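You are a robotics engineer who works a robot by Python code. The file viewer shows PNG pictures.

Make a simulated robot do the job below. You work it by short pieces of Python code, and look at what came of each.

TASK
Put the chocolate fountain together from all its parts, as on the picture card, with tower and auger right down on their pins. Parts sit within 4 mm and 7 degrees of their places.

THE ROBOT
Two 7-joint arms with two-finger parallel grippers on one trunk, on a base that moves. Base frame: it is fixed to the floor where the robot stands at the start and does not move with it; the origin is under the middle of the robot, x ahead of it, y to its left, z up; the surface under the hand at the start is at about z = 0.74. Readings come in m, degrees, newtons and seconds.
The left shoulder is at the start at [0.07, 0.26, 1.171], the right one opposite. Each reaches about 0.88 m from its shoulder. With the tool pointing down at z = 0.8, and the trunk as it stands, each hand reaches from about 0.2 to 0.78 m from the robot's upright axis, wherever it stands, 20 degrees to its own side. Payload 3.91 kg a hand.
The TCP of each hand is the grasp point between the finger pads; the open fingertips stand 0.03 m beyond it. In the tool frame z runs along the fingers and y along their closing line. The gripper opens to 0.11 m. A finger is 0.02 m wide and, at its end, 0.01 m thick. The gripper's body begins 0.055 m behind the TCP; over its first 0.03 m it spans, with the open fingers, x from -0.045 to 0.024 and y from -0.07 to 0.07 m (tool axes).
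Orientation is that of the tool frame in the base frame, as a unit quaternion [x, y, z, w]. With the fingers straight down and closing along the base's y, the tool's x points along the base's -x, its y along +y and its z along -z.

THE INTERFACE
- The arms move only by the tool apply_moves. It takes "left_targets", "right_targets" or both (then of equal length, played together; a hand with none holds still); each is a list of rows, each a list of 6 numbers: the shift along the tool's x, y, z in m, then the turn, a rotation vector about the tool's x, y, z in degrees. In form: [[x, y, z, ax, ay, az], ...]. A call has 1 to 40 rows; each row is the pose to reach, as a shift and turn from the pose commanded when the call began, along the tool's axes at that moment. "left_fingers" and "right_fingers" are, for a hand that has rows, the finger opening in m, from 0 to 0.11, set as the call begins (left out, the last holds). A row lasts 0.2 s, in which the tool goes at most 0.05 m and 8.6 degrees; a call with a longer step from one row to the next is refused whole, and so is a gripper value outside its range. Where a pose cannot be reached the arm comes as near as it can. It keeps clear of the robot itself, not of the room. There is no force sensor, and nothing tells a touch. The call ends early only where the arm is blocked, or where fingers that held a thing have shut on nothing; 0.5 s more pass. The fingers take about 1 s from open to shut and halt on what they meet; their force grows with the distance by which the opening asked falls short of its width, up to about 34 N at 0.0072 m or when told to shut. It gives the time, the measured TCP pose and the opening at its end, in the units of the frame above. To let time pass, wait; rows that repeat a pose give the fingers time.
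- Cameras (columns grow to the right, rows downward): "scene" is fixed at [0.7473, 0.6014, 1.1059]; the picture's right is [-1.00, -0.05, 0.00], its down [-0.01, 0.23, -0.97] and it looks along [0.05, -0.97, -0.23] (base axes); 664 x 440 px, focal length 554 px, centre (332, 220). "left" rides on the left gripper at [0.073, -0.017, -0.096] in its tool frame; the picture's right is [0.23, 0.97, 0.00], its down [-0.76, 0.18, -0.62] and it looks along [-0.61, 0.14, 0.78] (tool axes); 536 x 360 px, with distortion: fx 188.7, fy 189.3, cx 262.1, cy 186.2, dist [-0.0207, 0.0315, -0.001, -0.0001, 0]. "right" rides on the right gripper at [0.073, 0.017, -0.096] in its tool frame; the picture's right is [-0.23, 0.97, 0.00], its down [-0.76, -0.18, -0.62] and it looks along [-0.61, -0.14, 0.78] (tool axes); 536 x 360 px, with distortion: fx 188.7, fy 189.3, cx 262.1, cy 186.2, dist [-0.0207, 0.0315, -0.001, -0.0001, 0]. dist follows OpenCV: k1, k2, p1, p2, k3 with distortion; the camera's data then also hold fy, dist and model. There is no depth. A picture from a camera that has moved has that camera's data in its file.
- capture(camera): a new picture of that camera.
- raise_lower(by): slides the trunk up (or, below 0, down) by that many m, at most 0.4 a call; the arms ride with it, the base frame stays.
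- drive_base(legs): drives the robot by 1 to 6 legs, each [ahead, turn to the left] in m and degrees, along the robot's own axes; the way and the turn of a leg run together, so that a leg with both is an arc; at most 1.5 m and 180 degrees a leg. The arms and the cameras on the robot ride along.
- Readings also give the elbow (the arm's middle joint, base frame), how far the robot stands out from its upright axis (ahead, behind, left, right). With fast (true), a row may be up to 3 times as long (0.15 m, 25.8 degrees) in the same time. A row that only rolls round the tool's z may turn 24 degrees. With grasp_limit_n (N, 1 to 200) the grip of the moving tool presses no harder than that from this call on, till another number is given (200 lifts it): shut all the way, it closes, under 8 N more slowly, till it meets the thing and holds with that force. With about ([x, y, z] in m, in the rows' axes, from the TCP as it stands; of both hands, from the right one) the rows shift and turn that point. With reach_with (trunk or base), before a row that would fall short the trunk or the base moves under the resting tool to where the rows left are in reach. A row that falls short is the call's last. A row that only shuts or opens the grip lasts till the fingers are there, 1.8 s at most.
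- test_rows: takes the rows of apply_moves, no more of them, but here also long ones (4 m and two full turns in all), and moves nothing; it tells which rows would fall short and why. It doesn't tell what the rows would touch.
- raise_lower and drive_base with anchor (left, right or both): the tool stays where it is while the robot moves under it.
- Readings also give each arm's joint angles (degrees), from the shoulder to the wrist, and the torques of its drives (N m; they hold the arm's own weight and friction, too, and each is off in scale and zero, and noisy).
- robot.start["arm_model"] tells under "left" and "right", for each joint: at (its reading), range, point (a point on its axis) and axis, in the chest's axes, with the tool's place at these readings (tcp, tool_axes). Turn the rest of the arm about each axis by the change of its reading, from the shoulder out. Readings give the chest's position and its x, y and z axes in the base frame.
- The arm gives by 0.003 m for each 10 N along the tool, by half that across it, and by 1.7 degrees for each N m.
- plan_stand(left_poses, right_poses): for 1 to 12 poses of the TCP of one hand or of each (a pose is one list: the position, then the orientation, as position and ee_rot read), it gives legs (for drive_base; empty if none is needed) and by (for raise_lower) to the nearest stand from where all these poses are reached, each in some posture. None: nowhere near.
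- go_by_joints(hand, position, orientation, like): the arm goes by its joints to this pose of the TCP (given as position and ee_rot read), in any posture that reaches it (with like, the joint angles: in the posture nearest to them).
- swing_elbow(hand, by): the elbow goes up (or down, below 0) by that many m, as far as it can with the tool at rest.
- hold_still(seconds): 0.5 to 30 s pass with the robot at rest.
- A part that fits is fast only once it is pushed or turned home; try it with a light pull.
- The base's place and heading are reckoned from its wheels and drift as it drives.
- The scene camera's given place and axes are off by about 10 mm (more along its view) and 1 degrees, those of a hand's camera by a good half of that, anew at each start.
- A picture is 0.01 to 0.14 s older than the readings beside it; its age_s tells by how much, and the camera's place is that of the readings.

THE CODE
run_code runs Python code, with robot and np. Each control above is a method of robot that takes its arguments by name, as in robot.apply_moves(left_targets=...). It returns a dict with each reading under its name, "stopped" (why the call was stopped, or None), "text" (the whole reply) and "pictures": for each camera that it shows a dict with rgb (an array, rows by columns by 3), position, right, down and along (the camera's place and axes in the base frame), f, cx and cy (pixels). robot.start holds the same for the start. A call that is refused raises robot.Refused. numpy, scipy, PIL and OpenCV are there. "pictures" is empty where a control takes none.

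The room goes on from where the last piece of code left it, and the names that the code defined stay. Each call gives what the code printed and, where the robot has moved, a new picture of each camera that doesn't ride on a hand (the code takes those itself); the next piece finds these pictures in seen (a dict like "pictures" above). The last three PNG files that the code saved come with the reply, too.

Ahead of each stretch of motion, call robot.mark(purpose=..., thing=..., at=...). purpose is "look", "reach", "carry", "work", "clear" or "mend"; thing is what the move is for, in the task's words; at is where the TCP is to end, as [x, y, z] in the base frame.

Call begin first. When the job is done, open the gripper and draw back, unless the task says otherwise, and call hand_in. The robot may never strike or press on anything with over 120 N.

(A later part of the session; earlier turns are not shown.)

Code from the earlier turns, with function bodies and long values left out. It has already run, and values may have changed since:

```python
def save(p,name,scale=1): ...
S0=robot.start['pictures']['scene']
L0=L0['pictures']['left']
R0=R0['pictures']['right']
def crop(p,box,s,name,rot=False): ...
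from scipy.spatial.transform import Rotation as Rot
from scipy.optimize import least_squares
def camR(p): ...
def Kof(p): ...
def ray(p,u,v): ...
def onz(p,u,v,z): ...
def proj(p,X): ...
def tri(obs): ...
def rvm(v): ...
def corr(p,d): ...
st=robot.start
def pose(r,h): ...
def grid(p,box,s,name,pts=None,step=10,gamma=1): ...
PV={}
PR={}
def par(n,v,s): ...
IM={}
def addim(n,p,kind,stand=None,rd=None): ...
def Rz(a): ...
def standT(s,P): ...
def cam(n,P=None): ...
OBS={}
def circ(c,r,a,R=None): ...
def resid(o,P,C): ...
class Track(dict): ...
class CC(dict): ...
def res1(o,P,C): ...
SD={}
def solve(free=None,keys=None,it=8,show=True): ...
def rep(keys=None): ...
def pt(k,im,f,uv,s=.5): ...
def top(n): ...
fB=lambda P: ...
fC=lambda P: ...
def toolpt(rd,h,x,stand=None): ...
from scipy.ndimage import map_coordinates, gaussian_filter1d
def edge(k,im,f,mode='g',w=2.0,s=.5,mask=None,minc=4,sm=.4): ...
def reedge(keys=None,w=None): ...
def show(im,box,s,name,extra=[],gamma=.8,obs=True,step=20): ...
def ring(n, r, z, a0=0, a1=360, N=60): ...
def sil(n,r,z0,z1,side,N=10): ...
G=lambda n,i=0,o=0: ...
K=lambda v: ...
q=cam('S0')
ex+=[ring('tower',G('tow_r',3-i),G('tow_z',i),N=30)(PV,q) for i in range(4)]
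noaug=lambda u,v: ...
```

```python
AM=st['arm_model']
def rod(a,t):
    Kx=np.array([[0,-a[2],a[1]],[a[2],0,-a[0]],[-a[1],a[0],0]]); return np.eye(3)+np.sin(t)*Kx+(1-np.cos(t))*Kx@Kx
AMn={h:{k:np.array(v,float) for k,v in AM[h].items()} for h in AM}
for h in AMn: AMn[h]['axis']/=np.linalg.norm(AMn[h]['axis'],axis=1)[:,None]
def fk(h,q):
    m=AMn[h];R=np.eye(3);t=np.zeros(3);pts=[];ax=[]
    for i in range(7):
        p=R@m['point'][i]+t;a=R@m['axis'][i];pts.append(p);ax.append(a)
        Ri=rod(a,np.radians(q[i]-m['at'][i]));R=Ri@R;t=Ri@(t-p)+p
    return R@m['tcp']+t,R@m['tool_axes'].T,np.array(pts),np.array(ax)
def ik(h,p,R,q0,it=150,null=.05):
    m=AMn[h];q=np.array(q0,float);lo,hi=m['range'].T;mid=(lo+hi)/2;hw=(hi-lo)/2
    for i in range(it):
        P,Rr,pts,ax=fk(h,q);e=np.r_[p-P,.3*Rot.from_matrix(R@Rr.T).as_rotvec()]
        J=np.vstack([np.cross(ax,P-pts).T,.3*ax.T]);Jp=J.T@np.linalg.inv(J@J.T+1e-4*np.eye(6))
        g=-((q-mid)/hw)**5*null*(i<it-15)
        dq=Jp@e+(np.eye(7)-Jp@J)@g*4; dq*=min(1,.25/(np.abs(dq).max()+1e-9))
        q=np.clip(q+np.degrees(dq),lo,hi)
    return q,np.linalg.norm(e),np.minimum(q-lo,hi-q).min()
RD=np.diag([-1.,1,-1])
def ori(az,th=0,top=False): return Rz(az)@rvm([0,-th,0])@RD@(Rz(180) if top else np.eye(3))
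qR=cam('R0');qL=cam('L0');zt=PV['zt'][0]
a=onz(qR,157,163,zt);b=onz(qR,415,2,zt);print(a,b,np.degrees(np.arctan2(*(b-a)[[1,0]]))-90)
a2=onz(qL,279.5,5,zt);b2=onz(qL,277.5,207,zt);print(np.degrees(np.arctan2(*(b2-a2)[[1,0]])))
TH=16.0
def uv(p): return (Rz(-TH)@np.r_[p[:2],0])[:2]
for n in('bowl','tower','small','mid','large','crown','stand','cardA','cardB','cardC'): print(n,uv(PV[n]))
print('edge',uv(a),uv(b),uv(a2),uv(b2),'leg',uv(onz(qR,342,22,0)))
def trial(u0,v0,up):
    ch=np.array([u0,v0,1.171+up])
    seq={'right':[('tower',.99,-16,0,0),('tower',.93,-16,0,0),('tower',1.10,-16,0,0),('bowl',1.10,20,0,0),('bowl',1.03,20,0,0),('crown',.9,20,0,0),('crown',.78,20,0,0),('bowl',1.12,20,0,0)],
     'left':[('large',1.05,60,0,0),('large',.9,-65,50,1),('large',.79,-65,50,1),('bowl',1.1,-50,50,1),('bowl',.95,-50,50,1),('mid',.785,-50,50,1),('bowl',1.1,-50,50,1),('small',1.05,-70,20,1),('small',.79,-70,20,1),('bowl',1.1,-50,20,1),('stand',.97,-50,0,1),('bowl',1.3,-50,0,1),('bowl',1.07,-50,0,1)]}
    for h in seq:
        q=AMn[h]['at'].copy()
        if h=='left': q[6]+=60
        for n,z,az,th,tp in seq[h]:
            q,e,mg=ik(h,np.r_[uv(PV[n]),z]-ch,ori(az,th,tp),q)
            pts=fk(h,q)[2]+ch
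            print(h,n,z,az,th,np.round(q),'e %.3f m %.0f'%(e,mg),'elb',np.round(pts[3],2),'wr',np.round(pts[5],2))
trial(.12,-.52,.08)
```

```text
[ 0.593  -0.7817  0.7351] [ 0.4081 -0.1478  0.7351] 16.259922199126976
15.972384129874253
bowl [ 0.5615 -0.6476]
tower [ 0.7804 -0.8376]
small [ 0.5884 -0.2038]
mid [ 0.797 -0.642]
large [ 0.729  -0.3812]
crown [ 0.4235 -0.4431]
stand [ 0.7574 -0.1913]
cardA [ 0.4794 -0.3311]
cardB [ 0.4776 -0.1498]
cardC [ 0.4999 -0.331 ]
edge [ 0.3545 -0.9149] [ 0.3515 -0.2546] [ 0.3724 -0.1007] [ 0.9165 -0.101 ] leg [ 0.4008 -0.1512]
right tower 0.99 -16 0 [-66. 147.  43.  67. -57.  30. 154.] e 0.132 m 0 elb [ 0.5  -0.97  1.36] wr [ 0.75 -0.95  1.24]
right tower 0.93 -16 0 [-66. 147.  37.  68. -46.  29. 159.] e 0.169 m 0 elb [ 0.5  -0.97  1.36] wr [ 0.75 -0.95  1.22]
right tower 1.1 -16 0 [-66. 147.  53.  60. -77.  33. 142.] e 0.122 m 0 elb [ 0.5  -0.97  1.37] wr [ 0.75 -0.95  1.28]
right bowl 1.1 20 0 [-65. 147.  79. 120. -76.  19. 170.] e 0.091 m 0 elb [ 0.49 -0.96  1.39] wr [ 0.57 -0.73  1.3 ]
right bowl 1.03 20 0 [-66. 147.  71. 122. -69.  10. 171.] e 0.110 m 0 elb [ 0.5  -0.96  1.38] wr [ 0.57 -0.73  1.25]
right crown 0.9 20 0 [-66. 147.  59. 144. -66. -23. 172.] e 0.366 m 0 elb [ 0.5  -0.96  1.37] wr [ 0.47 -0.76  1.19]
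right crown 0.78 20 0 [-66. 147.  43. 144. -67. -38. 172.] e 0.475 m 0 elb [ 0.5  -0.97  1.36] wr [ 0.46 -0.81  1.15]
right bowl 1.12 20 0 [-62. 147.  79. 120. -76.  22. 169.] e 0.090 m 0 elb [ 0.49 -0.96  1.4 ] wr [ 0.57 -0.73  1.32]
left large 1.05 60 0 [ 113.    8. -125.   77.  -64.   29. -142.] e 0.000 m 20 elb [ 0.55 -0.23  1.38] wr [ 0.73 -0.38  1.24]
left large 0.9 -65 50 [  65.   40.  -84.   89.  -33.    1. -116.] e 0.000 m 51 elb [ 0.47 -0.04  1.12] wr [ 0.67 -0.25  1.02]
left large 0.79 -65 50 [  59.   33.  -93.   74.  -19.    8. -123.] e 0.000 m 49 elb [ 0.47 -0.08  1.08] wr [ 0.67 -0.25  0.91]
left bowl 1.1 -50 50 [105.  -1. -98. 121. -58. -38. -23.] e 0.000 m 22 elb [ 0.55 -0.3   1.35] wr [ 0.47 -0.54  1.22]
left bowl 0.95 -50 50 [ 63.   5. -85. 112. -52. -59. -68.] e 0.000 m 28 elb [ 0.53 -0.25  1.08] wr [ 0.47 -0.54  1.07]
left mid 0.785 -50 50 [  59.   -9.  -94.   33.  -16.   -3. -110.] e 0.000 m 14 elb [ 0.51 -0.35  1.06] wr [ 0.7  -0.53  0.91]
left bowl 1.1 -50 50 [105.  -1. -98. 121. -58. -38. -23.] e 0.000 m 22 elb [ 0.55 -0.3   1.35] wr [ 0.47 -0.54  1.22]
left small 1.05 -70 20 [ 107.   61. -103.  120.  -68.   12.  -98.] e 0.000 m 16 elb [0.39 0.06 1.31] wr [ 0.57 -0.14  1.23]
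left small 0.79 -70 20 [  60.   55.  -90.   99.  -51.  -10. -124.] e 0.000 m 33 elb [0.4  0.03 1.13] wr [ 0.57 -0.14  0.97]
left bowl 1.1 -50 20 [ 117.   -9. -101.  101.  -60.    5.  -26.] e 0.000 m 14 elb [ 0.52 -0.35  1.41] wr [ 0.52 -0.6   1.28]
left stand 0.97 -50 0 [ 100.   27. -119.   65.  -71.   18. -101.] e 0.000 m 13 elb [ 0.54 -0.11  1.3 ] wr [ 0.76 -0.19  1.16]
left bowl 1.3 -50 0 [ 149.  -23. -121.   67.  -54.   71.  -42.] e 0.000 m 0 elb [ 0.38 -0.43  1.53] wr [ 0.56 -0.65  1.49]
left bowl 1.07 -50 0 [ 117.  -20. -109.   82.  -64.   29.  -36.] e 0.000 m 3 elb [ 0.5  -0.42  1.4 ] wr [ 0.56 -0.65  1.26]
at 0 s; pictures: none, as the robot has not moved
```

```python
def ik(h,p,R,q0,wq=.002,wl=.02):
    m=AMn[h];lo,hi=m['range'].T;mid=(lo+hi)/2;hw=(hi-lo)/2;q0=np.clip(q0,lo+.01,hi-.01)
    def f(q):
        P,Rr,_,_=fk(h,q); return np.r_[p-P,.3*Rot.from_matrix(R@Rr.T).as_rotvec(),wq*np.radians(q-q0),wl*((q-mid)/hw)**4]
    s=least_squares(f,q0,bounds=(lo,hi),x_scale=50,max_nfev=80);q=s.x
    return q,np.linalg.norm(s.fun[:6]),np.minimum(q-lo,hi-q).min()
qS=cam('S0')
X,e=tri([(qS,403,166.5),(qR,124,219)]);print(X,e,uv(X))
for z in(.9,.91,.92):
    b=onz(qS,227,162.5,z); d=np.linalg.norm(b-qS['position'])
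    n=Rz(TH)[:,1]; out=[]
    for px in((277,79),(250,58)):
        r=ray(qS,*px); Y=qS['position']+r*((b-qS['position'])@n)/(r@n); out+=[uv(Y),Y[2]]
    print(z,uv(b),out,'edge',uv(onz(qS,403,166.5,z)),uv(onz(qS,200,174,z)))
ch=np.array([.084,-.57,1.171])
for yaw in(-16,104,224):
  for q0 in([60,30,80,80,40,0,0],[60,30,80,80,40,0,120],[60,30,80,80,40,0,-120],AMn['right']['at']):
    q=np.array(q0,float);print('yaw',yaw,q0)
    for n,z,az in [('tower',.93,yaw),('tower',1.1,yaw),('bowl',1.1,yaw+36),('bowl',1.03,yaw+36)]:
        q,e,mg=ik('right',np.r_[uv(PV[n]),z]-ch,ori(az),q);pts=fk('right',q)[2]+ch
        print('  ',n,z,az,np.round(q),'e %.3f m %.0f'%(e,mg),'elb',np.round(pts[3],2))
grid(R0,(0,120,260,330),4,'a.png',gamma=1)
```

```text
[ 0.6333 -0.8121  0.9012] [array([-1.3, -1.6]), array([ 0.4, -2.3])] [ 0.3849 -0.9552]
0.9 [ 0.8167 -1.1022] [array([ 0.6802, -1.1022]), np.float64(1.1133555142944525), array([ 0.7481, -1.1022]), np.float64(1.164779134301317)] edge [ 0.3886 -0.9361] [ 0.8879 -0.9259]
0.91 [ 0.8204 -1.0308] [array([ 0.6904, -1.0308]), np.float64(1.1130277697327728), array([ 0.7551, -1.0308]), np.float64(1.161962164121898)] edge [ 0.413  -0.8727] [ 0.888  -0.8631]
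0.92 [ 0.824  -0.9594] [array([ 0.7006, -0.9594]), np.float64(1.1127000251710935), array([ 0.762 , -0.9594]), np.float64(1.1591451939424788)] edge [ 0.4373 -0.8094] [ 0.8882 -0.8002]
yaw -16 [60, 30, 80, 80, 40, 0, 0]
   tower 0.93 -16 [  79.   -5.  -11.   14.   74. -100.  -51.] e 0.009 m 10 elb [ 0.53 -0.79  1.13]
   tower 1.1 -16 [  97.   -4.  -22.    4.   64. -115.  -44.] e 0.011 m 0 elb [ 0.52 -0.79  1.24]
   bowl 1.1 20 [  97.  -23.  -15.    2.   62. -115.  -60.] e 0.194 m 0 elb [ 0.49 -0.67  1.24]
   bowl 1.03 20 [  87.  -23.  -21.    2.   84. -115.  -81.] e 0.182 m 0 elb [ 0.5  -0.67  1.18]
yaw -16 [60, 30, 80, 80, 40, 0, 120]
   tower 0.93 -16 [121.  -5. 147.  96.  38.  13. 172.] e 0.203 m 0 elb [ 0.49 -0.82  1.35]
   tower 1.1 -16 [137.  -7. 147.  93.  32.  34. 172.] e 0.209 m 0 elb [ 0.43 -0.8   1.43]
   bowl 1.1 20 [147. -23. 147. 115.  61.  31. 172.] e 0.141 m 0 elb [ 0.37 -0.7   1.45]
   bowl 1.03 20 [137. -23. 147. 114.  60.  24. 172.] e 0.139 m 0 elb [ 0.41 -0.7   1.41]
yaw -16 [60, 30, 80, 80, 40, 0, -120]
   tower 0.93 -16 [ 101.   -6.  133.   39.   70.   38. -110.] e 0.002 m 14 elb [ 0.53 -0.81  1.22]
   tower 1.1 -16 [ 118.   -3.  147.   42.   72.   58. -109.] e 0.015 m 0 elb [ 0.5  -0.83  1.33]
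   bowl 1.1 20 [ 135.  -23.  147.   77.   84.   48. -139.] e 0.106 m 0 elb [ 0.42 -0.7   1.4 ]
   bowl 1.03 20 [ 129.  -23.  147.   82.   75.   42. -151.] e 0.123 m 0 elb [ 0.45 -0.7   1.37]
yaw -16 [-25.24 138.45  23.21 108.01 -63.6   36.55 137.83]
   tower 0.93 -16 [-66. 147.  50.  85. -54.  19. 160.] e 0.103 m 0 elb [ 0.46 -1.02  1.29]
   tower 1.1 -16 [-66. 147.  78.  74. -84.  17. 148.] e 0.098 m 0 elb [ 0.46 -1.01  1.3 ]
   bowl 1.1 20 [-60. 147.  86. 119. -74.  25. 162.] e 0.104 m 0 elb [ 0.44 -1.01  1.34]
   bowl 1.03 20 [-66. 147.  82. 121. -71.  18. 162.] e 0.103 m 0 elb [ 0.46 -1.01  1.3 ]
yaw 104 [60, 30, 80, 80, 40, 0, 0]
   tower 0.93 104 [102.  -7. 135.  42.  67.  39. 127.] e 0.003 m 12 elb [ 0.53 -0.81  1.23]
   tower 1.1 104 [119.  -3. 147.  43.  71.  58. 130.] e 0.016 m 0 elb [ 0.5  -0.83  1.33]
   bowl 1.1 140 [135. -23. 147.  77.  84.  48. 101.] e 0.106 m 0 elb [ 0.42 -0.7   1.4 ]
   bowl 1.03 140 [129. -23. 147.  84.  74.  41.  87.] e 0.123 m 0 elb [ 0.45 -0.7   1.38]
yaw 104 [60, 30, 80, 80, 40, 0, 120]
   tower 0.93 104 [102.  -7. 135.  42.  67.  39. 128.] e 0.002 m 12 elb [ 0.53 -0.81  1.23]
   tower 1.1 104 [119.  -3. 147.  43.  71.  58. 130.] e 0.016 m 0 elb [ 0.5  -0.83  1.33]
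   bowl 1.1 140 [135. -23. 147.  77.  84.  48. 101.] e 0.106 m 0 elb [ 0.42 -0.7   1.4 ]
   bowl 1.03 140 [129. -23. 147.  84.  74.  41.  87.] e 0.123 m 0 elb [ 0.45 -0.7   1.38]
yaw 104 [60, 30, 80, 80, 40, 0, -120]
   tower 0.93 104 [  60.    1.    1.   55.   -1. -115. -104.] e 0.013 m 0 elb [ 0.5  -0.83  1.01]
   tower 1.1 104 [  96.   -4.  -21.    5.   60. -115. -160.] e 0.015 m 0 elb [ 0.53 -0.79  1.24]
   bowl 1.1 140 [  98.  -23.  -13.    2.   55. -115. -172.] e 0.195 m 0 elb [ 0.49 -0.68  1.25]
   bowl 1.03 140 [  90.  -23.  -16.    2.   57. -115. -172.] e 0.190 m 0 elb [ 0.5  -0.67  1.2 ]
yaw 104 [-25.24 138.45  23.21 108.01 -63.6   36.55 137.83]
   tower 0.93 104 [-66. 147.  50.  85. -53.  19.  40.] e 0.103 m 0 elb [ 0.46 -1.02  1.29]
   tower 1.1 104 [-66. 147.  78.  74. -83.  17.  28.] e 0.098 m 0 elb [ 0.46 -1.01  1.3 ]
   bowl 1.1 140 [-60. 147.  86. 119. -74.  25.  42.] e 0.104 m 0 elb [ 0.44 -1.01  1.34]
   bowl 1.03 140 [-66. 147.  82. 121. -71.  17.  42.] e 0.103 m 0 elb [ 0.46 -1.01  1.3 ]
yaw 224 [60, 30, 80, 80, 40, 0, 0]
   tower 0.93 224 [101.  -7. 133.  40.  69.  39.  10.] e 0.002 m 14 elb [ 0.53 -0.81  1.22]
   tower 1.1 224 [118.  -3. 147.  42.  72.  58.  11.] e 0.015 m 0 elb [ 0.5  -0.83  1.33]
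   bowl 1.1 260 [135. -23. 147.  77.  84.  48. -19.] e 0.106 m 0 elb [ 0.42 -0.7   1.4 ]
   bowl 1.03 260 [129. -23. 147.  84.  74.  41. -33.] e 0.123 m 0 elb [ 0.45 -0.7   1.37]
yaw 224 [60, 30, 80, 80, 40, 0, 120]
   tower 0.93 224 [  79.   -5.  -11.   14.   74. -100.   69.] e 0.009 m 10 elb [ 0.53 -0.79  1.13]
   tower 1.1 224 [  97.   -4.  -22.    4.   64. -115.   76.] e 0.011 m 0 elb [ 0.52 -0.79  1.24]
   bowl 1.1 260 [  97.  -23.  -15.    2.   62. -115.   60.] e 0.194 m 0 elb [ 0.49 -0.67  1.24]
   bowl 1.03 260 [  87.  -23.  -21.    2.   84. -115.   39.] e 0.182 m 0 elb [ 0.5  -0.67  1.18]
yaw 224 [60, 30, 80, 80, 40, 0, -120]
   tower 0.93 224 [101.  -7. 133.  40.  69.  39.   9.] e 0.002 m 14 elb [ 0.53 -0.81  1.22]
   tower 1.1 224 [118.  -3. 147.  42.  72.  58.  11.] e 0.015 m 0 elb [ 0.5  -0.83  1.33]
   bowl 1.1 260 [135. -23. 147.  77.  84.  48. -19.] e 0.106 m 0 elb [ 0.42 -0.7   1.4 ]
   bowl 1.03 260 [129. -23. 147.  84.  74.  41. -33.] e 0.123 m 0 elb [ 0.45 -0.7   1.37]
yaw 224 [-25.24 138.45  23.21 108.01 -63.6   36.55 137.83]
   tower 0.93 224 [-66. 147.  37.  37. -84.  65. 172.] e 0.390 m 0 elb [ 0.46 -1.02  1.28]
   tower 1.1 224 [-66. 147.  59.  27. -84.  45. 172.] e 0.364 m 0 elb [ 0.46 -1.01  1.29]
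   bowl 1.1 260 [-60. 147.  55.  65. -84.  59. 172.] e 0.384 m 0 elb [ 0.45 -1.01  1.32]
   bowl 1.03 260 [-66. 147.  58.  64. -84.  55. 172.] e 0.382 m 0 elb [ 0.46 -1.01  1.29]
at 0 s; pictures: a.png
```

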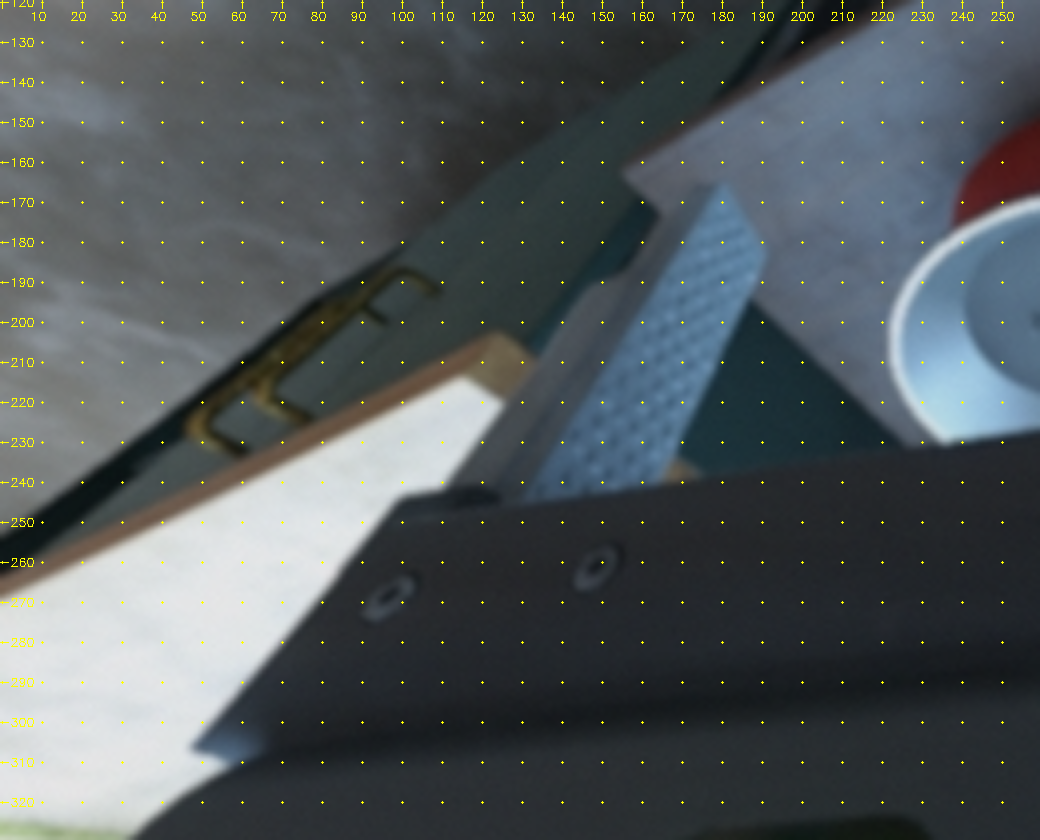

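```python
X,e=tri([(qS,403,166.5),(qR,115,213.5)]);print(X,e,uv(X))
for up in(0,.08):
  ch=np.array([.084,-.57,1.171+up])
  for yaw in(-16,104,224):
    q=np.array([100,20,-110,70,-60,30,140-(yaw+16)],float);print('yaw',yaw)
    for n,z,az in [('tower',1.0,yaw),('tower',.93,yaw),('tower',1.1,yaw),('bowl',1.1,yaw+36),('bowl',1.03,yaw+36)]:
        q,e,mg=ik('right',np.r_[uv(PV[n]),z]-ch,ori(az),q);pts=fk('right',q)[2]+ch
        print('  ',n,z,az,np.round(q),'e %.3f m %.0f'%(e,mg),'elb',np.round(pts[3],2))
```

```text
[ 0.6268 -0.8386  0.8924] [array([0.3, 0.3]), array([-0.1,  0.4])] [ 0.3714 -0.9789]
yaw -16
   tower 1.0 -16 [ 108.    7. -137.   41.  -72.   45.  140.] e 0.005 m 10 elb [ 0.52 -0.86  1.27]
   tower 0.93 -16 [ 100.    8. -130.   39.  -72.   36.  139.] e 0.003 m 12 elb [ 0.53 -0.86  1.22]
   tower 1.1 -16 [ 118.    4. -147.   41.  -73.   58.  138.] e 0.015 m 0 elb [ 0.5  -0.84  1.33]
   bowl 1.1 20 [ 131.   10. -113.  103.  -66.   36.  162.] e 0.002 m 10 elb [ 0.45 -0.87  1.41]
   bowl 1.03 20 [ 122.   10. -112.  106.  -66.   26.  165.] e 0.002 m 7 elb [ 0.48 -0.87  1.36]
yaw 104
   tower 1.0 104 [ 109.    7. -139.   43.  -70.   46.   22.] e 0.005 m 8 elb [ 0.52 -0.86  1.27]
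   tower 0.93 104 [ 102.    9. -133.   41.  -69.   38.   22.] e 0.004 m 14 elb [ 0.53 -0.87  1.23]
   tower 1.1 104 [ 119.    4. -147.   43.  -72.   58.   20.] e 0.016 m 0 elb [ 0.5  -0.84  1.33]
   bowl 1.1 140 [ 133.    9. -116.  104.  -62.   37.   44.] e 0.001 m 22 elb [ 0.44 -0.86  1.42]
   bowl 1.03 140 [ 124.    9. -116.  107.  -61.   27.   47.] e 0.000 m 23 elb [ 0.47 -0.86  1.37]
yaw 224
   tower 1.0 224 [ 109.    7. -139.   44.  -69.   46.  -97.] e 0.005 m 8 elb [ 0.52 -0.86  1.27]
   tower 0.93 224 [ 102.    9. -133.   42.  -69.   38.  -98.] e 0.004 m 14 elb [ 0.53 -0.87  1.23]
   tower 1.1 224 [ 119.    4. -147.   43.  -72.   58. -100.] e 0.016 m 0 elb [ 0.5  -0.84  1.33]
   bowl 1.1 260 [ 133.    9. -116.  104.  -62.   37.  -76.] e 0.001 m 22 elb [ 0.44 -0.86  1.42]
   bowl 1.03 260 [ 124.    9. -116.  107.  -61.   27.  -73.] e 0.000 m 23 elb [ 0.47 -0.86  1.37]
yaw -16
   tower 1.0 -16 [  99.    8. -129.   38.  -72.   35.  138.] e 0.003 m 12 elb [ 0.53 -0.86  1.29]
   tower 0.93 -16 [  91.    7. -126.   31.  -70.   30.  135.] e 0.004 m 14 elb [ 0.53 -0.85  1.24]
   tower 1.1 -16 [ 110.    6. -139.   41.  -72.   48.  140.] e 0.006 m 8 elb [ 0.52 -0.85  1.36]
   bowl 1.1 20 [ 121.   10. -112.  106.  -66.   25.  165.] e 0.002 m 7 elb [ 0.48 -0.87  1.43]
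   bowl 1.03 20 [ 112.   10. -113.  107.  -66.   15.  165.] e 0.002 m 7 elb [ 0.51 -0.87  1.38]
yaw 104
   tower 1.0 104 [ 100.    9. -132.   41.  -69.   37.   21.] e 0.004 m 15 elb [ 0.53 -0.87  1.3 ]
   tower 0.93 104 [  92.    8. -129.   34.  -67.   32.   19.] e 0.004 m 17 elb [ 0.53 -0.86  1.24]
   tower 1.1 104 [ 111.    7. -141.   43.  -69.   49.   22.] e 0.006 m 6 elb [ 0.51 -0.85  1.37]
   bowl 1.1 140 [ 123.    9. -116.  107.  -61.   26.   47.] e 0.000 m 23 elb [ 0.48 -0.86  1.45]
   bowl 1.03 140 [ 114.    9. -117.  107.  -61.   16.   47.] e 0.000 m 23 elb [ 0.51 -0.86  1.39]
yaw 224
   tower 1.0 224 [ 100.    9. -132.   41.  -68.   37.  -98.] e 0.004 m 15 elb [ 0.53 -0.87  1.3 ]
   tower 0.93 224 [  92.    8. -129.   35.  -67.   32. -101.] e 0.004 m 17 elb [ 0.53 -0.86  1.24]
   tower 1.1 224 [ 111.    7. -141.   44.  -69.   49.  -97.] e 0.006 m 6 elb [ 0.51 -0.85  1.37]
   bowl 1.1 260 [ 123.    9. -116.  107.  -61.   26.  -73.] e 0.000 m 23 elb [ 0.48 -0.86  1.45]
   bowl 1.03 260 [ 114.    9. -117.  107.  -61.   16.  -73.] e 0.000 m 23 elb [ 0.51 -0.86  1.39]
at 0 s; pictures: none, as the robot has not moved
```

```python
ch0=np.array(st['chest position'])
pR=np.array([.52,-.28,1.09]);RR=ori(104)
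q,e,mg=ik('right',pR-ch0,RR,np.array([125,20,-125,100,-55,35,20.]));print(q,e,mg)
for t in np.linspace(0,1,9):
    P,R,pts,_=fk('right',AMn['right']['at']*(1-t)+q*t);print(np.round(P+ch0,3),np.round(R[:,2],2),np.round(pts[3]+ch0,2))
qRgoal=q
def rows_for(h,poses,cur):
    p0,R0=cur; return [list(map(float,np.r_[R0.T@(p-p0),np.degrees(Rot.from_matrix(R0.T@R).as_rotvec())])) for p,R in poses]
print(robot.test_rows(right_targets=rows_for('right',[(pR,RR),(np.array([.696,-.268,.93]),RR)],pose(st,'right')))['text'])
```

```text
[ 134.429    30.3516 -128.539   102.3004  -69.203    33.6383   51.2325] 0.0010423386756255103 14.796998492282157
[ 0.457 -0.436  1.106] [ 0. -0. -1.] [ 0.22 -0.5   1.42]
[ 0.403 -0.53   1.106] [ 0.12  0.14 -0.98] [ 0.12 -0.57  1.39]
[ 0.369 -0.556  1.054] [ 0.21  0.34 -0.92] [ 0.06 -0.61  1.31]
[ 0.379 -0.519  0.992] [ 0.22  0.55 -0.81] [ 0.07 -0.64  1.22]
[ 0.417 -0.438  0.958] [ 0.14  0.69 -0.71] [ 0.13 -0.63  1.15]
[ 0.455 -0.347  0.959] [-0.01  0.73 -0.69] [ 0.22 -0.61  1.14]
[ 0.48  -0.278  0.983] [-0.14  0.61 -0.78] [ 0.3  -0.56  1.19]
[ 0.499 -0.253  1.022] [-0.14  0.35 -0.92] [ 0.34 -0.5   1.28]
[ 0.52 -0.28  1.09] [ 0.  0. -1.] [ 0.32 -0.43  1.39]
right hand would fall short: row 2 (row 2: joint 2, 5 at its end (1 is at the shoulder); short by 0.215 m and 0.0 degrees; another posture of the arm reaches the last pose; with reach_with the robot looks for a place from which the rows are in reach)
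at 0 s; pictures: scene
```

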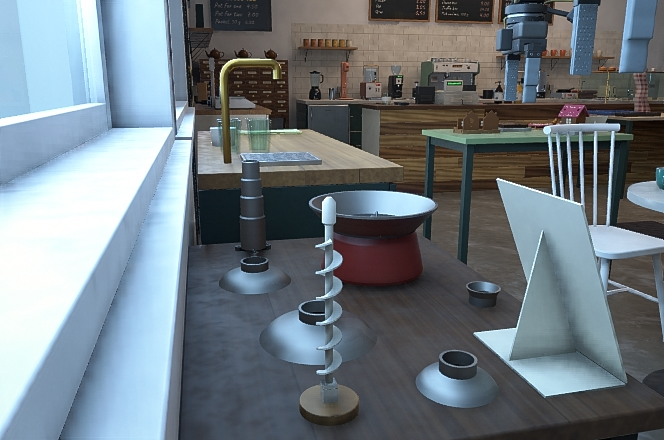

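```python
def W(u,v,z): return Rz(TH)@np.array([u,v,z],float)
robot.mark(purpose='reach',thing='tower',at=[0.981,-0.59,0.93])
pR=np.array([.50,-.36,1.125])
q,e,mg=ik('right',pR-ch0,RR,qRgoal);print(q,e,mg)
r=robot.go_by_joints(hand='right',position=list(map(float,pR)),orientation=list(map(float,Rot.from_matrix(RR).as_quat())),like=list(map(float,q)))
print(r['text']); rd1=r
```

```text
[ 142.7642   37.2838 -135.6506  101.4564  -73.7988   36.9523   38.9127] 0.0017261969057239203 10.201158327632726
t: 6.0
left_position: [0.5012, 0.0052, 1.145]
left_ee_rot: [0.0, 1.0, -0.001, -0.001]
left_opening: 0.1099
left_joint angles: [142.2, -5.9, -128.2, 88.1, -45.9, 53.2, -172.6]
left_joint torques: [15.64, 4.93, 3.64, -8.48, -0.06, -0.01, -0.28]
left_elbow: [0.314, 0.1974, 1.4543]
right_position: [0.4995, -0.36, 1.1241]
right_ee_rot: [0.788, -0.615, 0.0, 0.002]
right_opening: 0.11
right_joint angles: [143.1, 36.9, -136.0, 101.3, -73.9, 37.5, 38.7]
right_joint torques: [16.16, -6.88, 6.38, -4.52, -0.12, -0.07, -0.03]
right_elbow: [0.2746, -0.4709, 1.4077]
trunk travel left (down, up): [-0.681, 0.259]
robot x, y, heading: [-0.0047, 0.0012, -0.0]
stands out: [0.571, 0.284, 0.323, 0.554]
chest position: [-0.0007, 0.001, 1.1711]
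chest axes: [[1.0, 0.0, -0.0002], [0.0, 1.0, 0.0001], [0.0002, -0.0001, 1.0]]
at 6 s; pictures: scene
```

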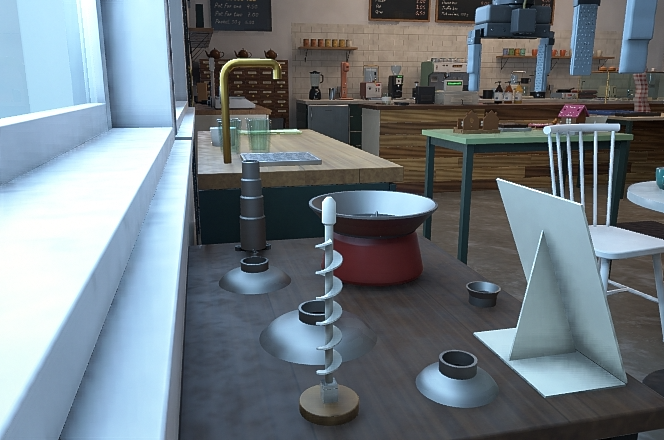

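```python
def cap(n,c,rd=None,stand=None):
    p=robot.capture(camera=c)['pictures'][c]; addim(n,p,c,stand if c!='scene' else None,rd)
    if c!='scene':
        par('n_'+n,np.zeros(6),np.array([.0003,.0003,.0003,.08,.08,.08]))
        if rd: P,R=pose(rd,c); print(n,R.T@(p['position']-P),(R.T@camR(p))[:,2])
    return p
S1=cap('S1','scene',rd1);R1=cap('R1','right',rd1,'st0');L1=cap('L1','left',rd1,'st0')
def model(q):
    ex=[]
    for n in('small','mid','large'): ex+=[ring(n,G(n+'_r',0),G(n+'_h'))(PV,q),ring(n,G(n+'_r',2),K(0.001))(PV,q)]
    ex+=[ring('crown',G('crown_r'),G('crown_h'))(PV,q),ring('stand',G('stand_r'),G('stand_h'))(PV,q),ring('bowl',G('bowl_r'),G('bowl_h'))(PV,q),ring('bowl',G('bowl_r',1),G('floor_h'))(PV,q)]
    ex+=[ring('tower',G('tow_r',3-i),G('tow_z',i),N=30)(PV,q) for i in range(4)]
    return [X for X in ex if ((X-q['position'])@q['along']).min()>0.02]
show('R1',(0,0,536,360),2,'a.png',model(cam('R1')),gamma=1,step=40)
grid(S1,(440,0,664,110),6,'b.png')
```

```text
R1 [ 0.0736  0.015  -0.0966] [-0.6074 -0.1429  0.7814]
L1 [ 0.0719 -0.0178 -0.0956] [-0.6056  0.1432  0.7828]
at 6 s; pictures: a.png, b.png
```

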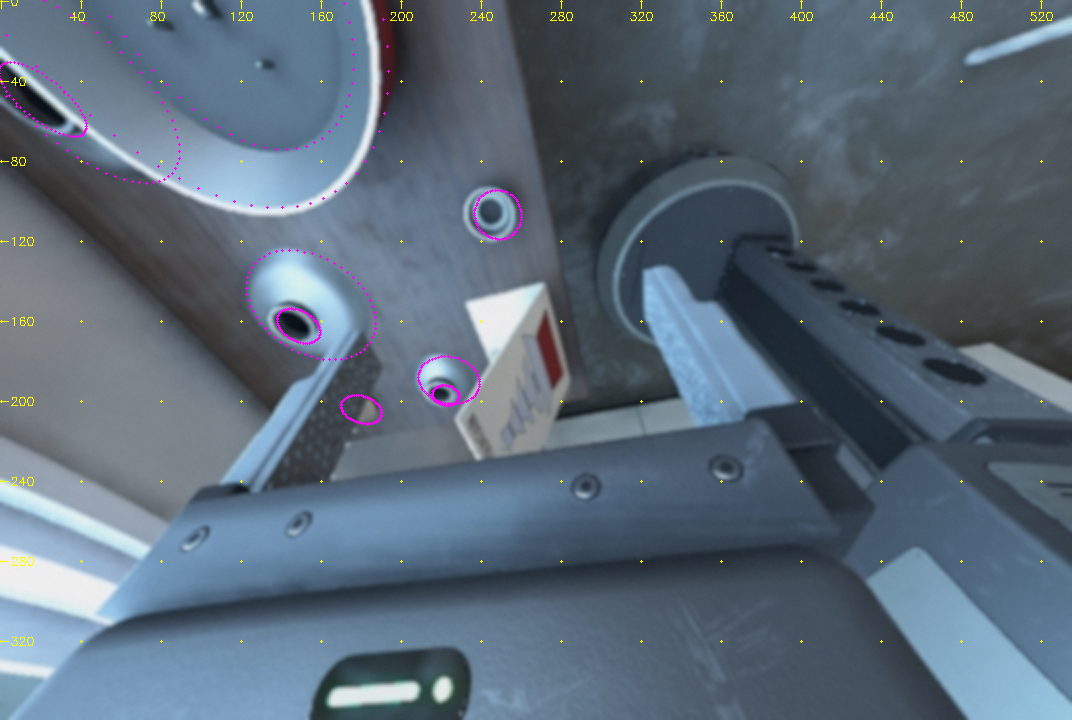

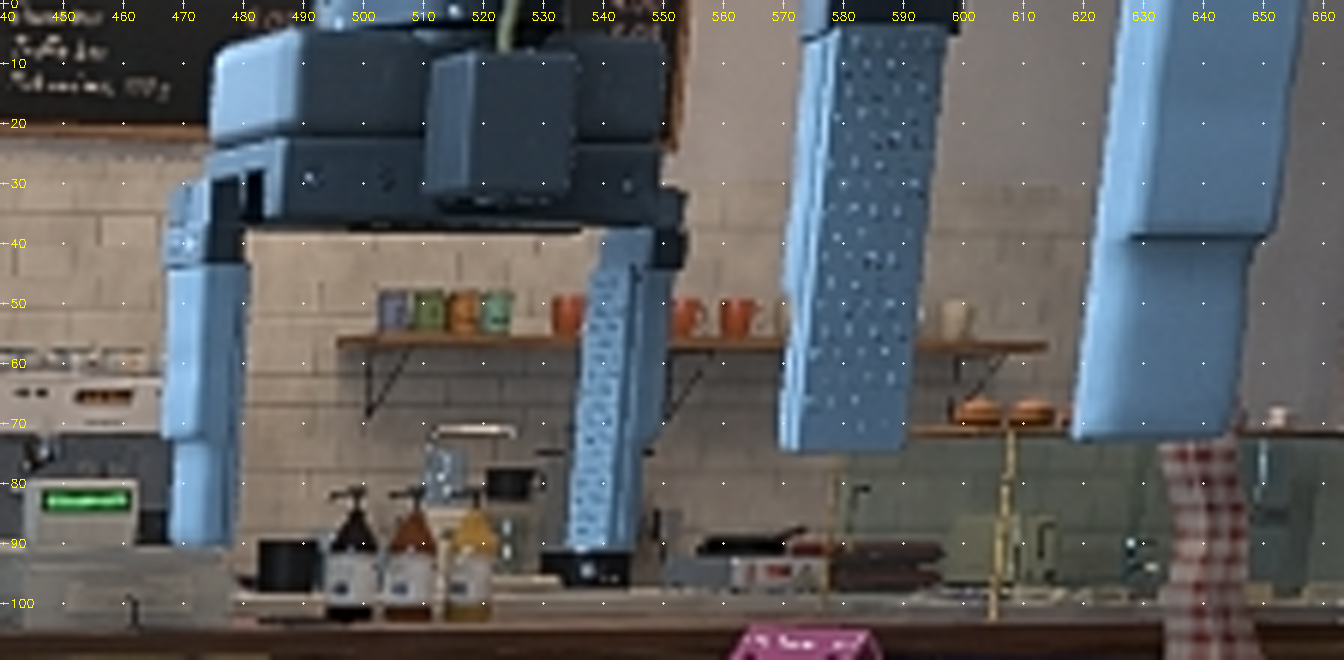

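```python
for n in('L0','R0'): par('n_'+n,np.zeros(6),np.array([.0003,.0003,.0003,.08,.08,.08]))
edge('rim','R1',ring('bowl',G('bowl_r'),G('bowl_h'),N=120),'r',4,mask=lambda u,v:u>85,sm=1.2)
pt('crown','R1',top('crown'),(245.5,106),1);pt('large','R1',top('large'),(146,161),1);pt('small','R1',top('small'),(220,196),1)
pt('rf1','S1',toolpt(rd1,'right',[0,-.06,.03],'st0'),(472.6,90.2),1)
pt('rf2','S1',toolpt(rd1,'right',[0,.06,.03],'st0'),(539.5,91),1)
solve(show=False)
for k in('crown','large','small'): del OBS['R1:'+k]
edge('crowntop','R1',ring('crown',G('crown_r'),G('crown_h')),'r',1.2)
edge('largetop','R1',ring('large',G('large_r'),G('large_h')),'r',1.2,s=.8)
edge('floor','R1',ring('bowl',G('bowl_r',1),G('floor_h'),180,320),'g',2,minc=2,sm=.8)
reedge(w=1.8);solve()
show('R1',(0,0,300,230),4,'a.png',gamma=1,step=40)
for up in (0.05,):
    ch=np.array([.13,-.58,1.171+up]);q=AMn['left']['at'].copy();q[6]+=60
    for n,z,az,th,tp in [('large',1.05,60,0,0),('large',.9,-65,50,1),('large',.79,-65,50,1),('bowl',1.1,-55,50,1),('bowl',.95,-55,50,1),('mid',.785,-55,50,1),('bowl',1.1,-55,50,1),('small',1.05,-70,20,1),('small',.79,-70,20,1),('bowl',1.1,-50,20,1),('stand',.97,-50,0,1),('bowl',1.3,-50,0,1),('bowl',1.2,-50,0,1),('bowl',1.07,-50,0,1),('crown',.78,-50,0,1)]:
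        q,e,mg=ik('left',np.r_[uv(PV[n]),z]-ch,ori(az,th,tp),q);pts=fk('left',q)[2]+ch
        print(n,z,az,th,np.round(q),'e %.3f m %.0f'%(e,mg),'elb',np.round(pts[3],2),'wr',np.round(pts[5],2))
def simdrive(p,legs):
    x,y,h=p
    for s,t in legs:
        for i in range(100): h+=t/200;x+=s/100*np.cos(np.radians(h));y+=s/100*np.sin(np.radians(h));h+=t/200
        print(uv([x,y]),h)
legs=[[.03,-72],[.47,0],[.15,88]]
simdrive(rd1['robot x, y, heading'],legs)
```

```text
scene [-0.0029  0.001   0.0036 -0.3338  0.2923  0.0391] +- [0.0044 0.002  0.0057 0.0917 0.1678 0.0879]
left [-0.0064  0.0018  0.0072 -0.3125  0.3154 -0.1639] +- [0.0025 0.0021 0.0015 0.1851 0.2046 0.1642]
right [ 0.0099 -0.0023 -0.0047 -0.4986  0.0053 -0.16  ] +- [0.001  0.0013 0.0013 0.1553 0.1577 0.1654]
zt [0.7399] +- [0.0025]
small [ 0.6222 -0.0323] +- [0.0019 0.0022]
large [ 0.8042 -0.1626] +- [0.0027 0.0015]
mid [ 0.9413 -0.3963] +- [0.0033 0.0028]
crown [ 0.5313 -0.3058] +- [0.0009 0.0008]
stand [0.779  0.0262] +- [0.003  0.0025]
bowl [ 0.7173 -0.4601] +- [0.0017 0.0014]
tower [ 0.978  -0.5813] +- [0.0033 0.0032]
small_h [0.0361] +- [0.0004]
large_h [0.0462] +- [0.0005]
mid_h [0.0411] +- [0.0007]
crown_h [0.0285] +- [0.0005]
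stand_h [0.0116] +- [0.0005]
bowl_h [0.1418] +- [0.0011]
cardA [ 0.5527 -0.1829  0.976 ] +- [0.0014 0.0015 0.0013]
cardB [ 0.5018 -0.0106] +- [0.0015 0.0027]
cardC [ 0.5731 -0.1782  0.0029] +- [0.0016 0.0019 0.0008]
pin0 [ 0.717  -0.4603  0.8478] +- [0.002  0.0017 0.003 ]
small_r [0.021  0.0228 0.0506] +- [0.0003 0.0002 0.0005]
mid_r [0.024  0.0254 0.0685] +- [0.0005 0.0003 0.0009]
large_r [0.0271 0.0284 0.0874] +- [0.0003 0.0004 0.0007]
crown_r [0.0273 0.03   0.0228] +- [0.0002 0.005  0.0002]
stand_r [0.034] +- [0.0003]
bowl_r [0.1221 0.0841 0.1   ] +- [0.0008 0.0007 0.01  ]
floor_h [0.0999] +- [0.001]
tow_r [0.0188 0.0225 0.0254 0.0282] +- [0.0003 0.0003 0.0003 0.0003]
tow_z [0.0843 0.129  0.1669 0.2042] +- [0.0011 0.0013 0.0014 0.0016]
n_R1 [ 0.0001  0.0001  0.     -0.0605  0.0385  0.0357] +- [0.0003 0.0003 0.0003 0.0757 0.0745 0.0745]
n_L0 [-0.      0.      0.     -0.0056  0.0056 -0.0029] +- [0.0003 0.0003 0.0003 0.0794 0.0794 0.0793]
n_R0 [-0.     -0.0001 -0.      0.0517 -0.0384 -0.0385] +- [0.0003 0.0003 0.0003 0.0756 0.0747 0.0741]
large 1.05 60 0 [ 118.   16. -128.   84.  -64.   30. -144.] e 0.001 m 19 elb [ 0.53 -0.24  1.38] wr [ 0.73 -0.38  1.24]
large 0.9 -65 50 [  69.   49.  -86.   94.  -33.    7. -115.] e 0.000 m 50 elb [ 0.46 -0.06  1.12] wr [ 0.67 -0.25  1.02]
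large 0.79 -65 50 [  61.   43.  -92.   80.  -22.   11. -123.] e 0.000 m 49 elb [ 0.46 -0.09  1.07] wr [ 0.67 -0.25  0.91]
bowl 1.1 -55 50 [110.  12. -97. 131. -52. -32. -30.] e 0.001 m 13 elb [ 0.56 -0.27  1.34] wr [ 0.48 -0.52  1.22]
bowl 0.95 -55 50 [ 74.  16. -91. 125. -49. -51. -63.] e 0.001 m 19 elb [ 0.56 -0.24  1.12] wr [ 0.48 -0.52  1.07]
mid 0.785 -55 50 [  62.    6.  -91.   56.  -20.   -7. -111.] e 0.000 m 29 elb [ 0.53 -0.31  1.04] wr [ 0.71 -0.52  0.91]
bowl 1.1 -55 50 [110.  12. -97. 131. -52. -32. -30.] e 0.001 m 13 elb [ 0.56 -0.27  1.34] wr [ 0.48 -0.52  1.22]
small 1.05 -70 20 [ 121.   67. -115.  116.  -68.   19. -107.] e 0.001 m 16 elb [0.36 0.02 1.3 ] wr [ 0.57 -0.14  1.23]
small 0.79 -70 20 [  66.   63.  -95.  100.  -50.   -3. -128.] e 0.000 m 34 elb [0.38 0.   1.14] wr [ 0.57 -0.14  0.97]
bowl 1.1 -50 20 [ 123.    1. -102.  114.  -57.    7.  -23.] e 0.001 m 24 elb [ 0.52 -0.34  1.42] wr [ 0.52 -0.59  1.28]
stand 0.97 -50 0 [ 106.   32. -127.   68.  -69.   23. -105.] e 0.001 m 15 elb [ 0.53 -0.14  1.3 ] wr [ 0.75 -0.19  1.16]
bowl 1.3 -50 0 [ 151.  -12. -116.   78.  -61.   66.  -46.] e 0.003 m 11 elb [ 0.39 -0.42  1.53] wr [ 0.56 -0.64  1.49]
bowl 1.2 -50 0 [ 139.   -8. -109.   90.  -60.   48.  -36.] e 0.002 m 15 elb [ 0.45 -0.4   1.49] wr [ 0.56 -0.64  1.39]
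bowl 1.07 -50 0 [ 123.   -9. -109.   98.  -60.   29.  -31.] e 0.001 m 14 elb [ 0.52 -0.41  1.41] wr [ 0.56 -0.64  1.26]
crown 0.78 -50 0 [  79.   12. -125.  128.  -65.  -30.  -27.] e 0.002 m 16 elb [ 0.57 -0.27  1.13] wr [ 0.43 -0.44  0.97]
[ 0.0131 -0.0197] -71.99999999999991
[ 0.0295 -0.4894] -71.99999999999991
[ 0.1271 -0.5836] 15.999999999999917
at 6 s; pictures: a.png
```

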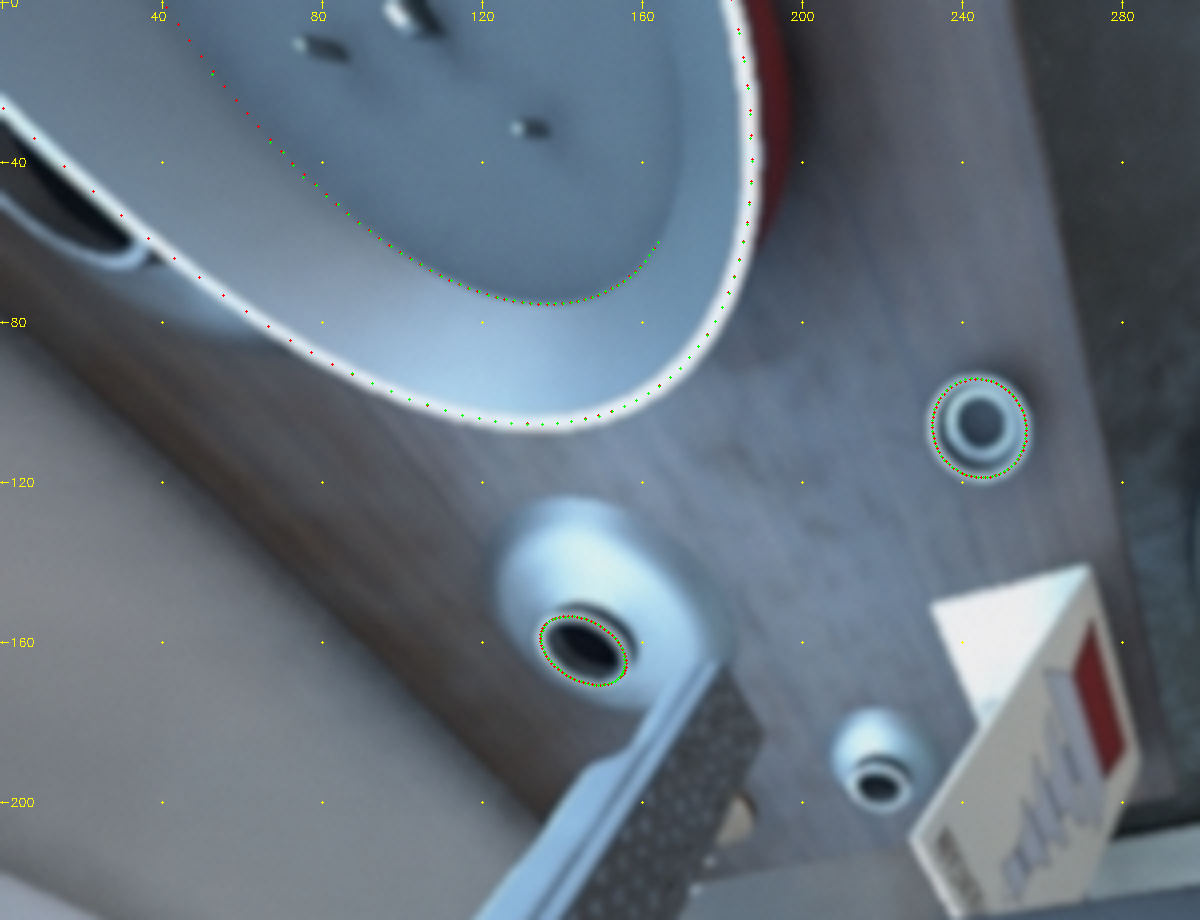

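```python
robot.mark(purpose='reach',thing='tower',at=[0.978,-0.581,0.93])
r=robot.drive_base(legs=[[.03,-72],[.465,0],[.15,88]]);print(r['text']);rd2=r
par('st1',np.zeros(3),np.array([.03,.03,2]))
S2=cap('S2','scene',rd2);R2=cap('R2','right',rd2);L2=cap('L2','left',rd2)
show('R2',(0,0,536,360),2,'a.png',model(cam('R2')),gamma=1,step=40)
show('L2',(0,0,536,360),2,'b.png',model(cam('L2')),gamma=1,step=40)
```

```text
t: 15.7
left_position: [0.7782, -0.3602, 1.1457]
left_ee_rot: [-0.134, 0.991, -0.001, -0.001]
left_opening: 0.1099
left_joint angles: [142.2, -5.9, -128.3, 88.1, -45.8, 53.3, -172.6]
left_joint torques: [15.09, 4.48, 3.63, -8.11, -0.05, -0.11, -0.26]
left_elbow: [0.5458, -0.2248, 1.4548]
right_position: [0.8744, -0.7124, 1.1241]
right_ee_rot: [0.864, -0.504, 0.001, 0.002]
right_opening: 0.11
right_joint angles: [143.0, 36.9, -135.8, 101.3, -74.1, 37.3, 38.7]
right_joint torques: [16.2, -6.51, 6.64, -4.57, 0.04, -0.04, 0.02]
right_elbow: [0.6895, -0.8783, 1.408]
trunk travel left (down, up): [-0.68, 0.26]
robot x, y, heading: [0.2997, -0.4985, 15.4]
stands out: [0.571, 0.284, 0.323, 0.554]
chest position: [0.2972, -0.4984, 1.1701]
chest axes: [[0.9639, 0.2663, 0.0002], [-0.2663, 0.9639, 0.0004], [-0.0001, -0.0004, 1.0]]
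R2 [ 0.0724  0.0165 -0.0963] [-0.6082 -0.1419  0.781 ]
L2 [ 0.0718 -0.0175 -0.0955] [-0.6081  0.1423  0.781 ]
at 16 s; pictures: scene, a.png, b.png
```

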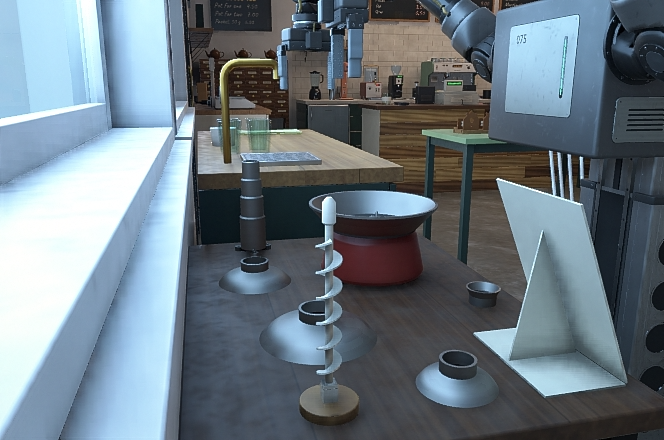

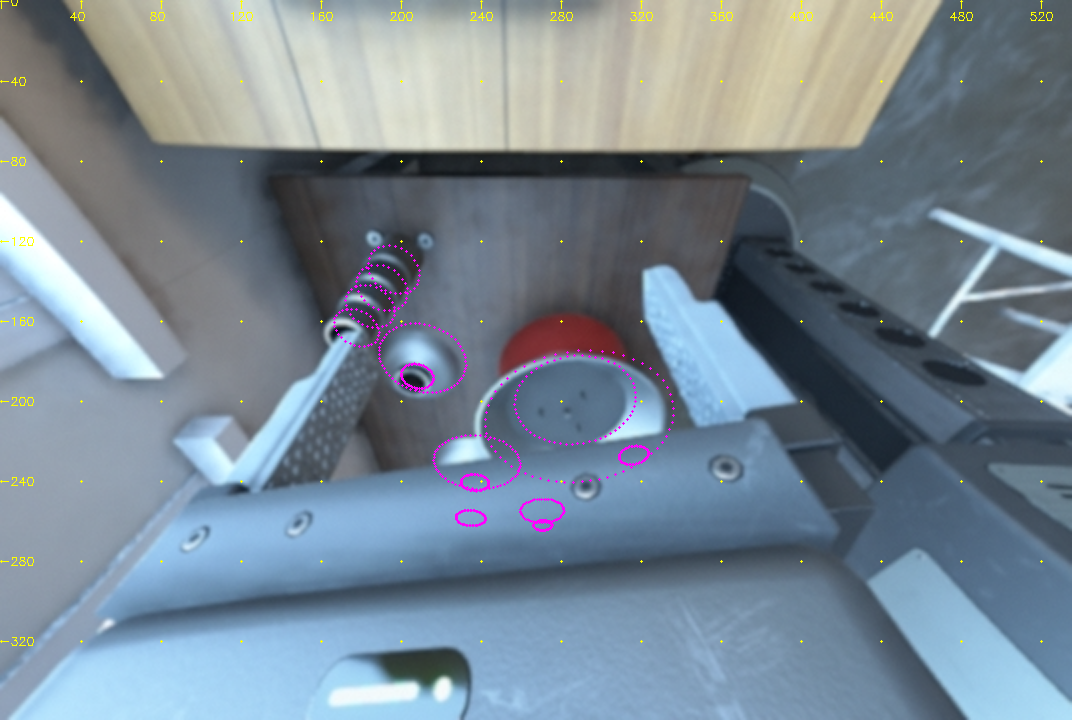

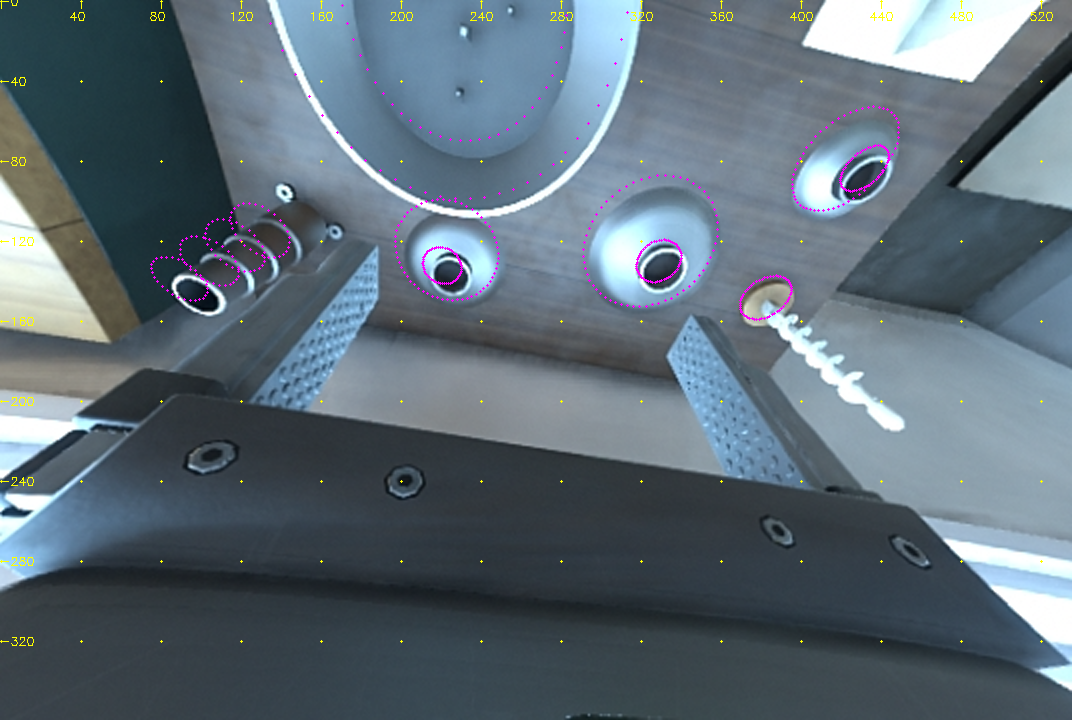

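```python
par('st0',np.zeros(3),np.array([.03,.03,2]))
for n in('S0','S1','S2'): IM[n]['stand']='st0'
def cap(n,c,rd=None,stand=None):
    p=robot.capture(camera=c)['pictures'][c]; addim(n,p,c,stand if c!='scene' else 'st0',rd)
    if c!='scene':
        par('n_'+n,np.zeros(6),np.array([.0003,.0003,.0003,.08,.08,.08]))
        if rd: P,R=pose(rd,c); print(n,R.T@(p['position']-P),(R.T@camR(p))[:,2])
    return p
ttop=lambda P:np.r_[P['tower'],P['zt'][0]+P['tow_z'][3]]
tmp=[('L2','mid',top('mid'),(224,137)),('L2','large',top('large'),(330.5,134.5)),('L2','small',top('small'),(432,88)),('L2','stand',top('stand'),(382,151)),('L2','tt',ttop,(99,147)),
('R2','mid',top('mid'),(206,190)),('R2','tt',ttop,(171,166)),('L2','pin',lambda P:P['pin0'],(231.5,16)),('R2','pin',lambda P:P['pin0'],(283.3,204.8))]
for im,k,f,u in tmp: pt(k,im,f,u,.5)
solve(show=['st0','left','right','tower','bowl'],it=15);rep([im+':'+k for im,k,f,u in tmp])
show('L2',(70,0,370,170),4,'a.png',model(cam('L2')),gamma=1)
show('R2',(150,100,350,240),6,'b.png',model(cam('R2')),gamma=1)
grid(S2,(260,0,380,100),10,'c.png')
```

```text
left [-0.0082  0.0004  0.0063 -0.4447  0.4351 -0.2067] +- [0.0023 0.0019 0.0011 0.165  0.1524 0.156 ]
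right [ 0.0102 -0.0021 -0.0042 -0.4433 -0.0511 -0.1644] +- [0.0009 0.0013 0.0012 0.1476 0.1465 0.16  ]
bowl [ 0.7265 -0.4518] +- [0.0011 0.0023]
tower [ 0.9891 -0.5712] +- [0.0016 0.0014]
st0 [0.0074 0.0083 0.6293] +- [0.0023 0.0032 0.1506]
L2:mid [0.18 0.35]
L2:large [-0.06 -0.28]
L2:small [-0.31  0.32]
L2:stand [1.15 0.16]
L2:tt [-0.3   0.39]
R2:mid [-0.75 -0.21]
R2:tt [0.55 0.48]
L2:pin [-0.35 -0.42]
R2:pin [-0.21  0.08]
at 16 s; pictures: a.png, b.png, c.png
```

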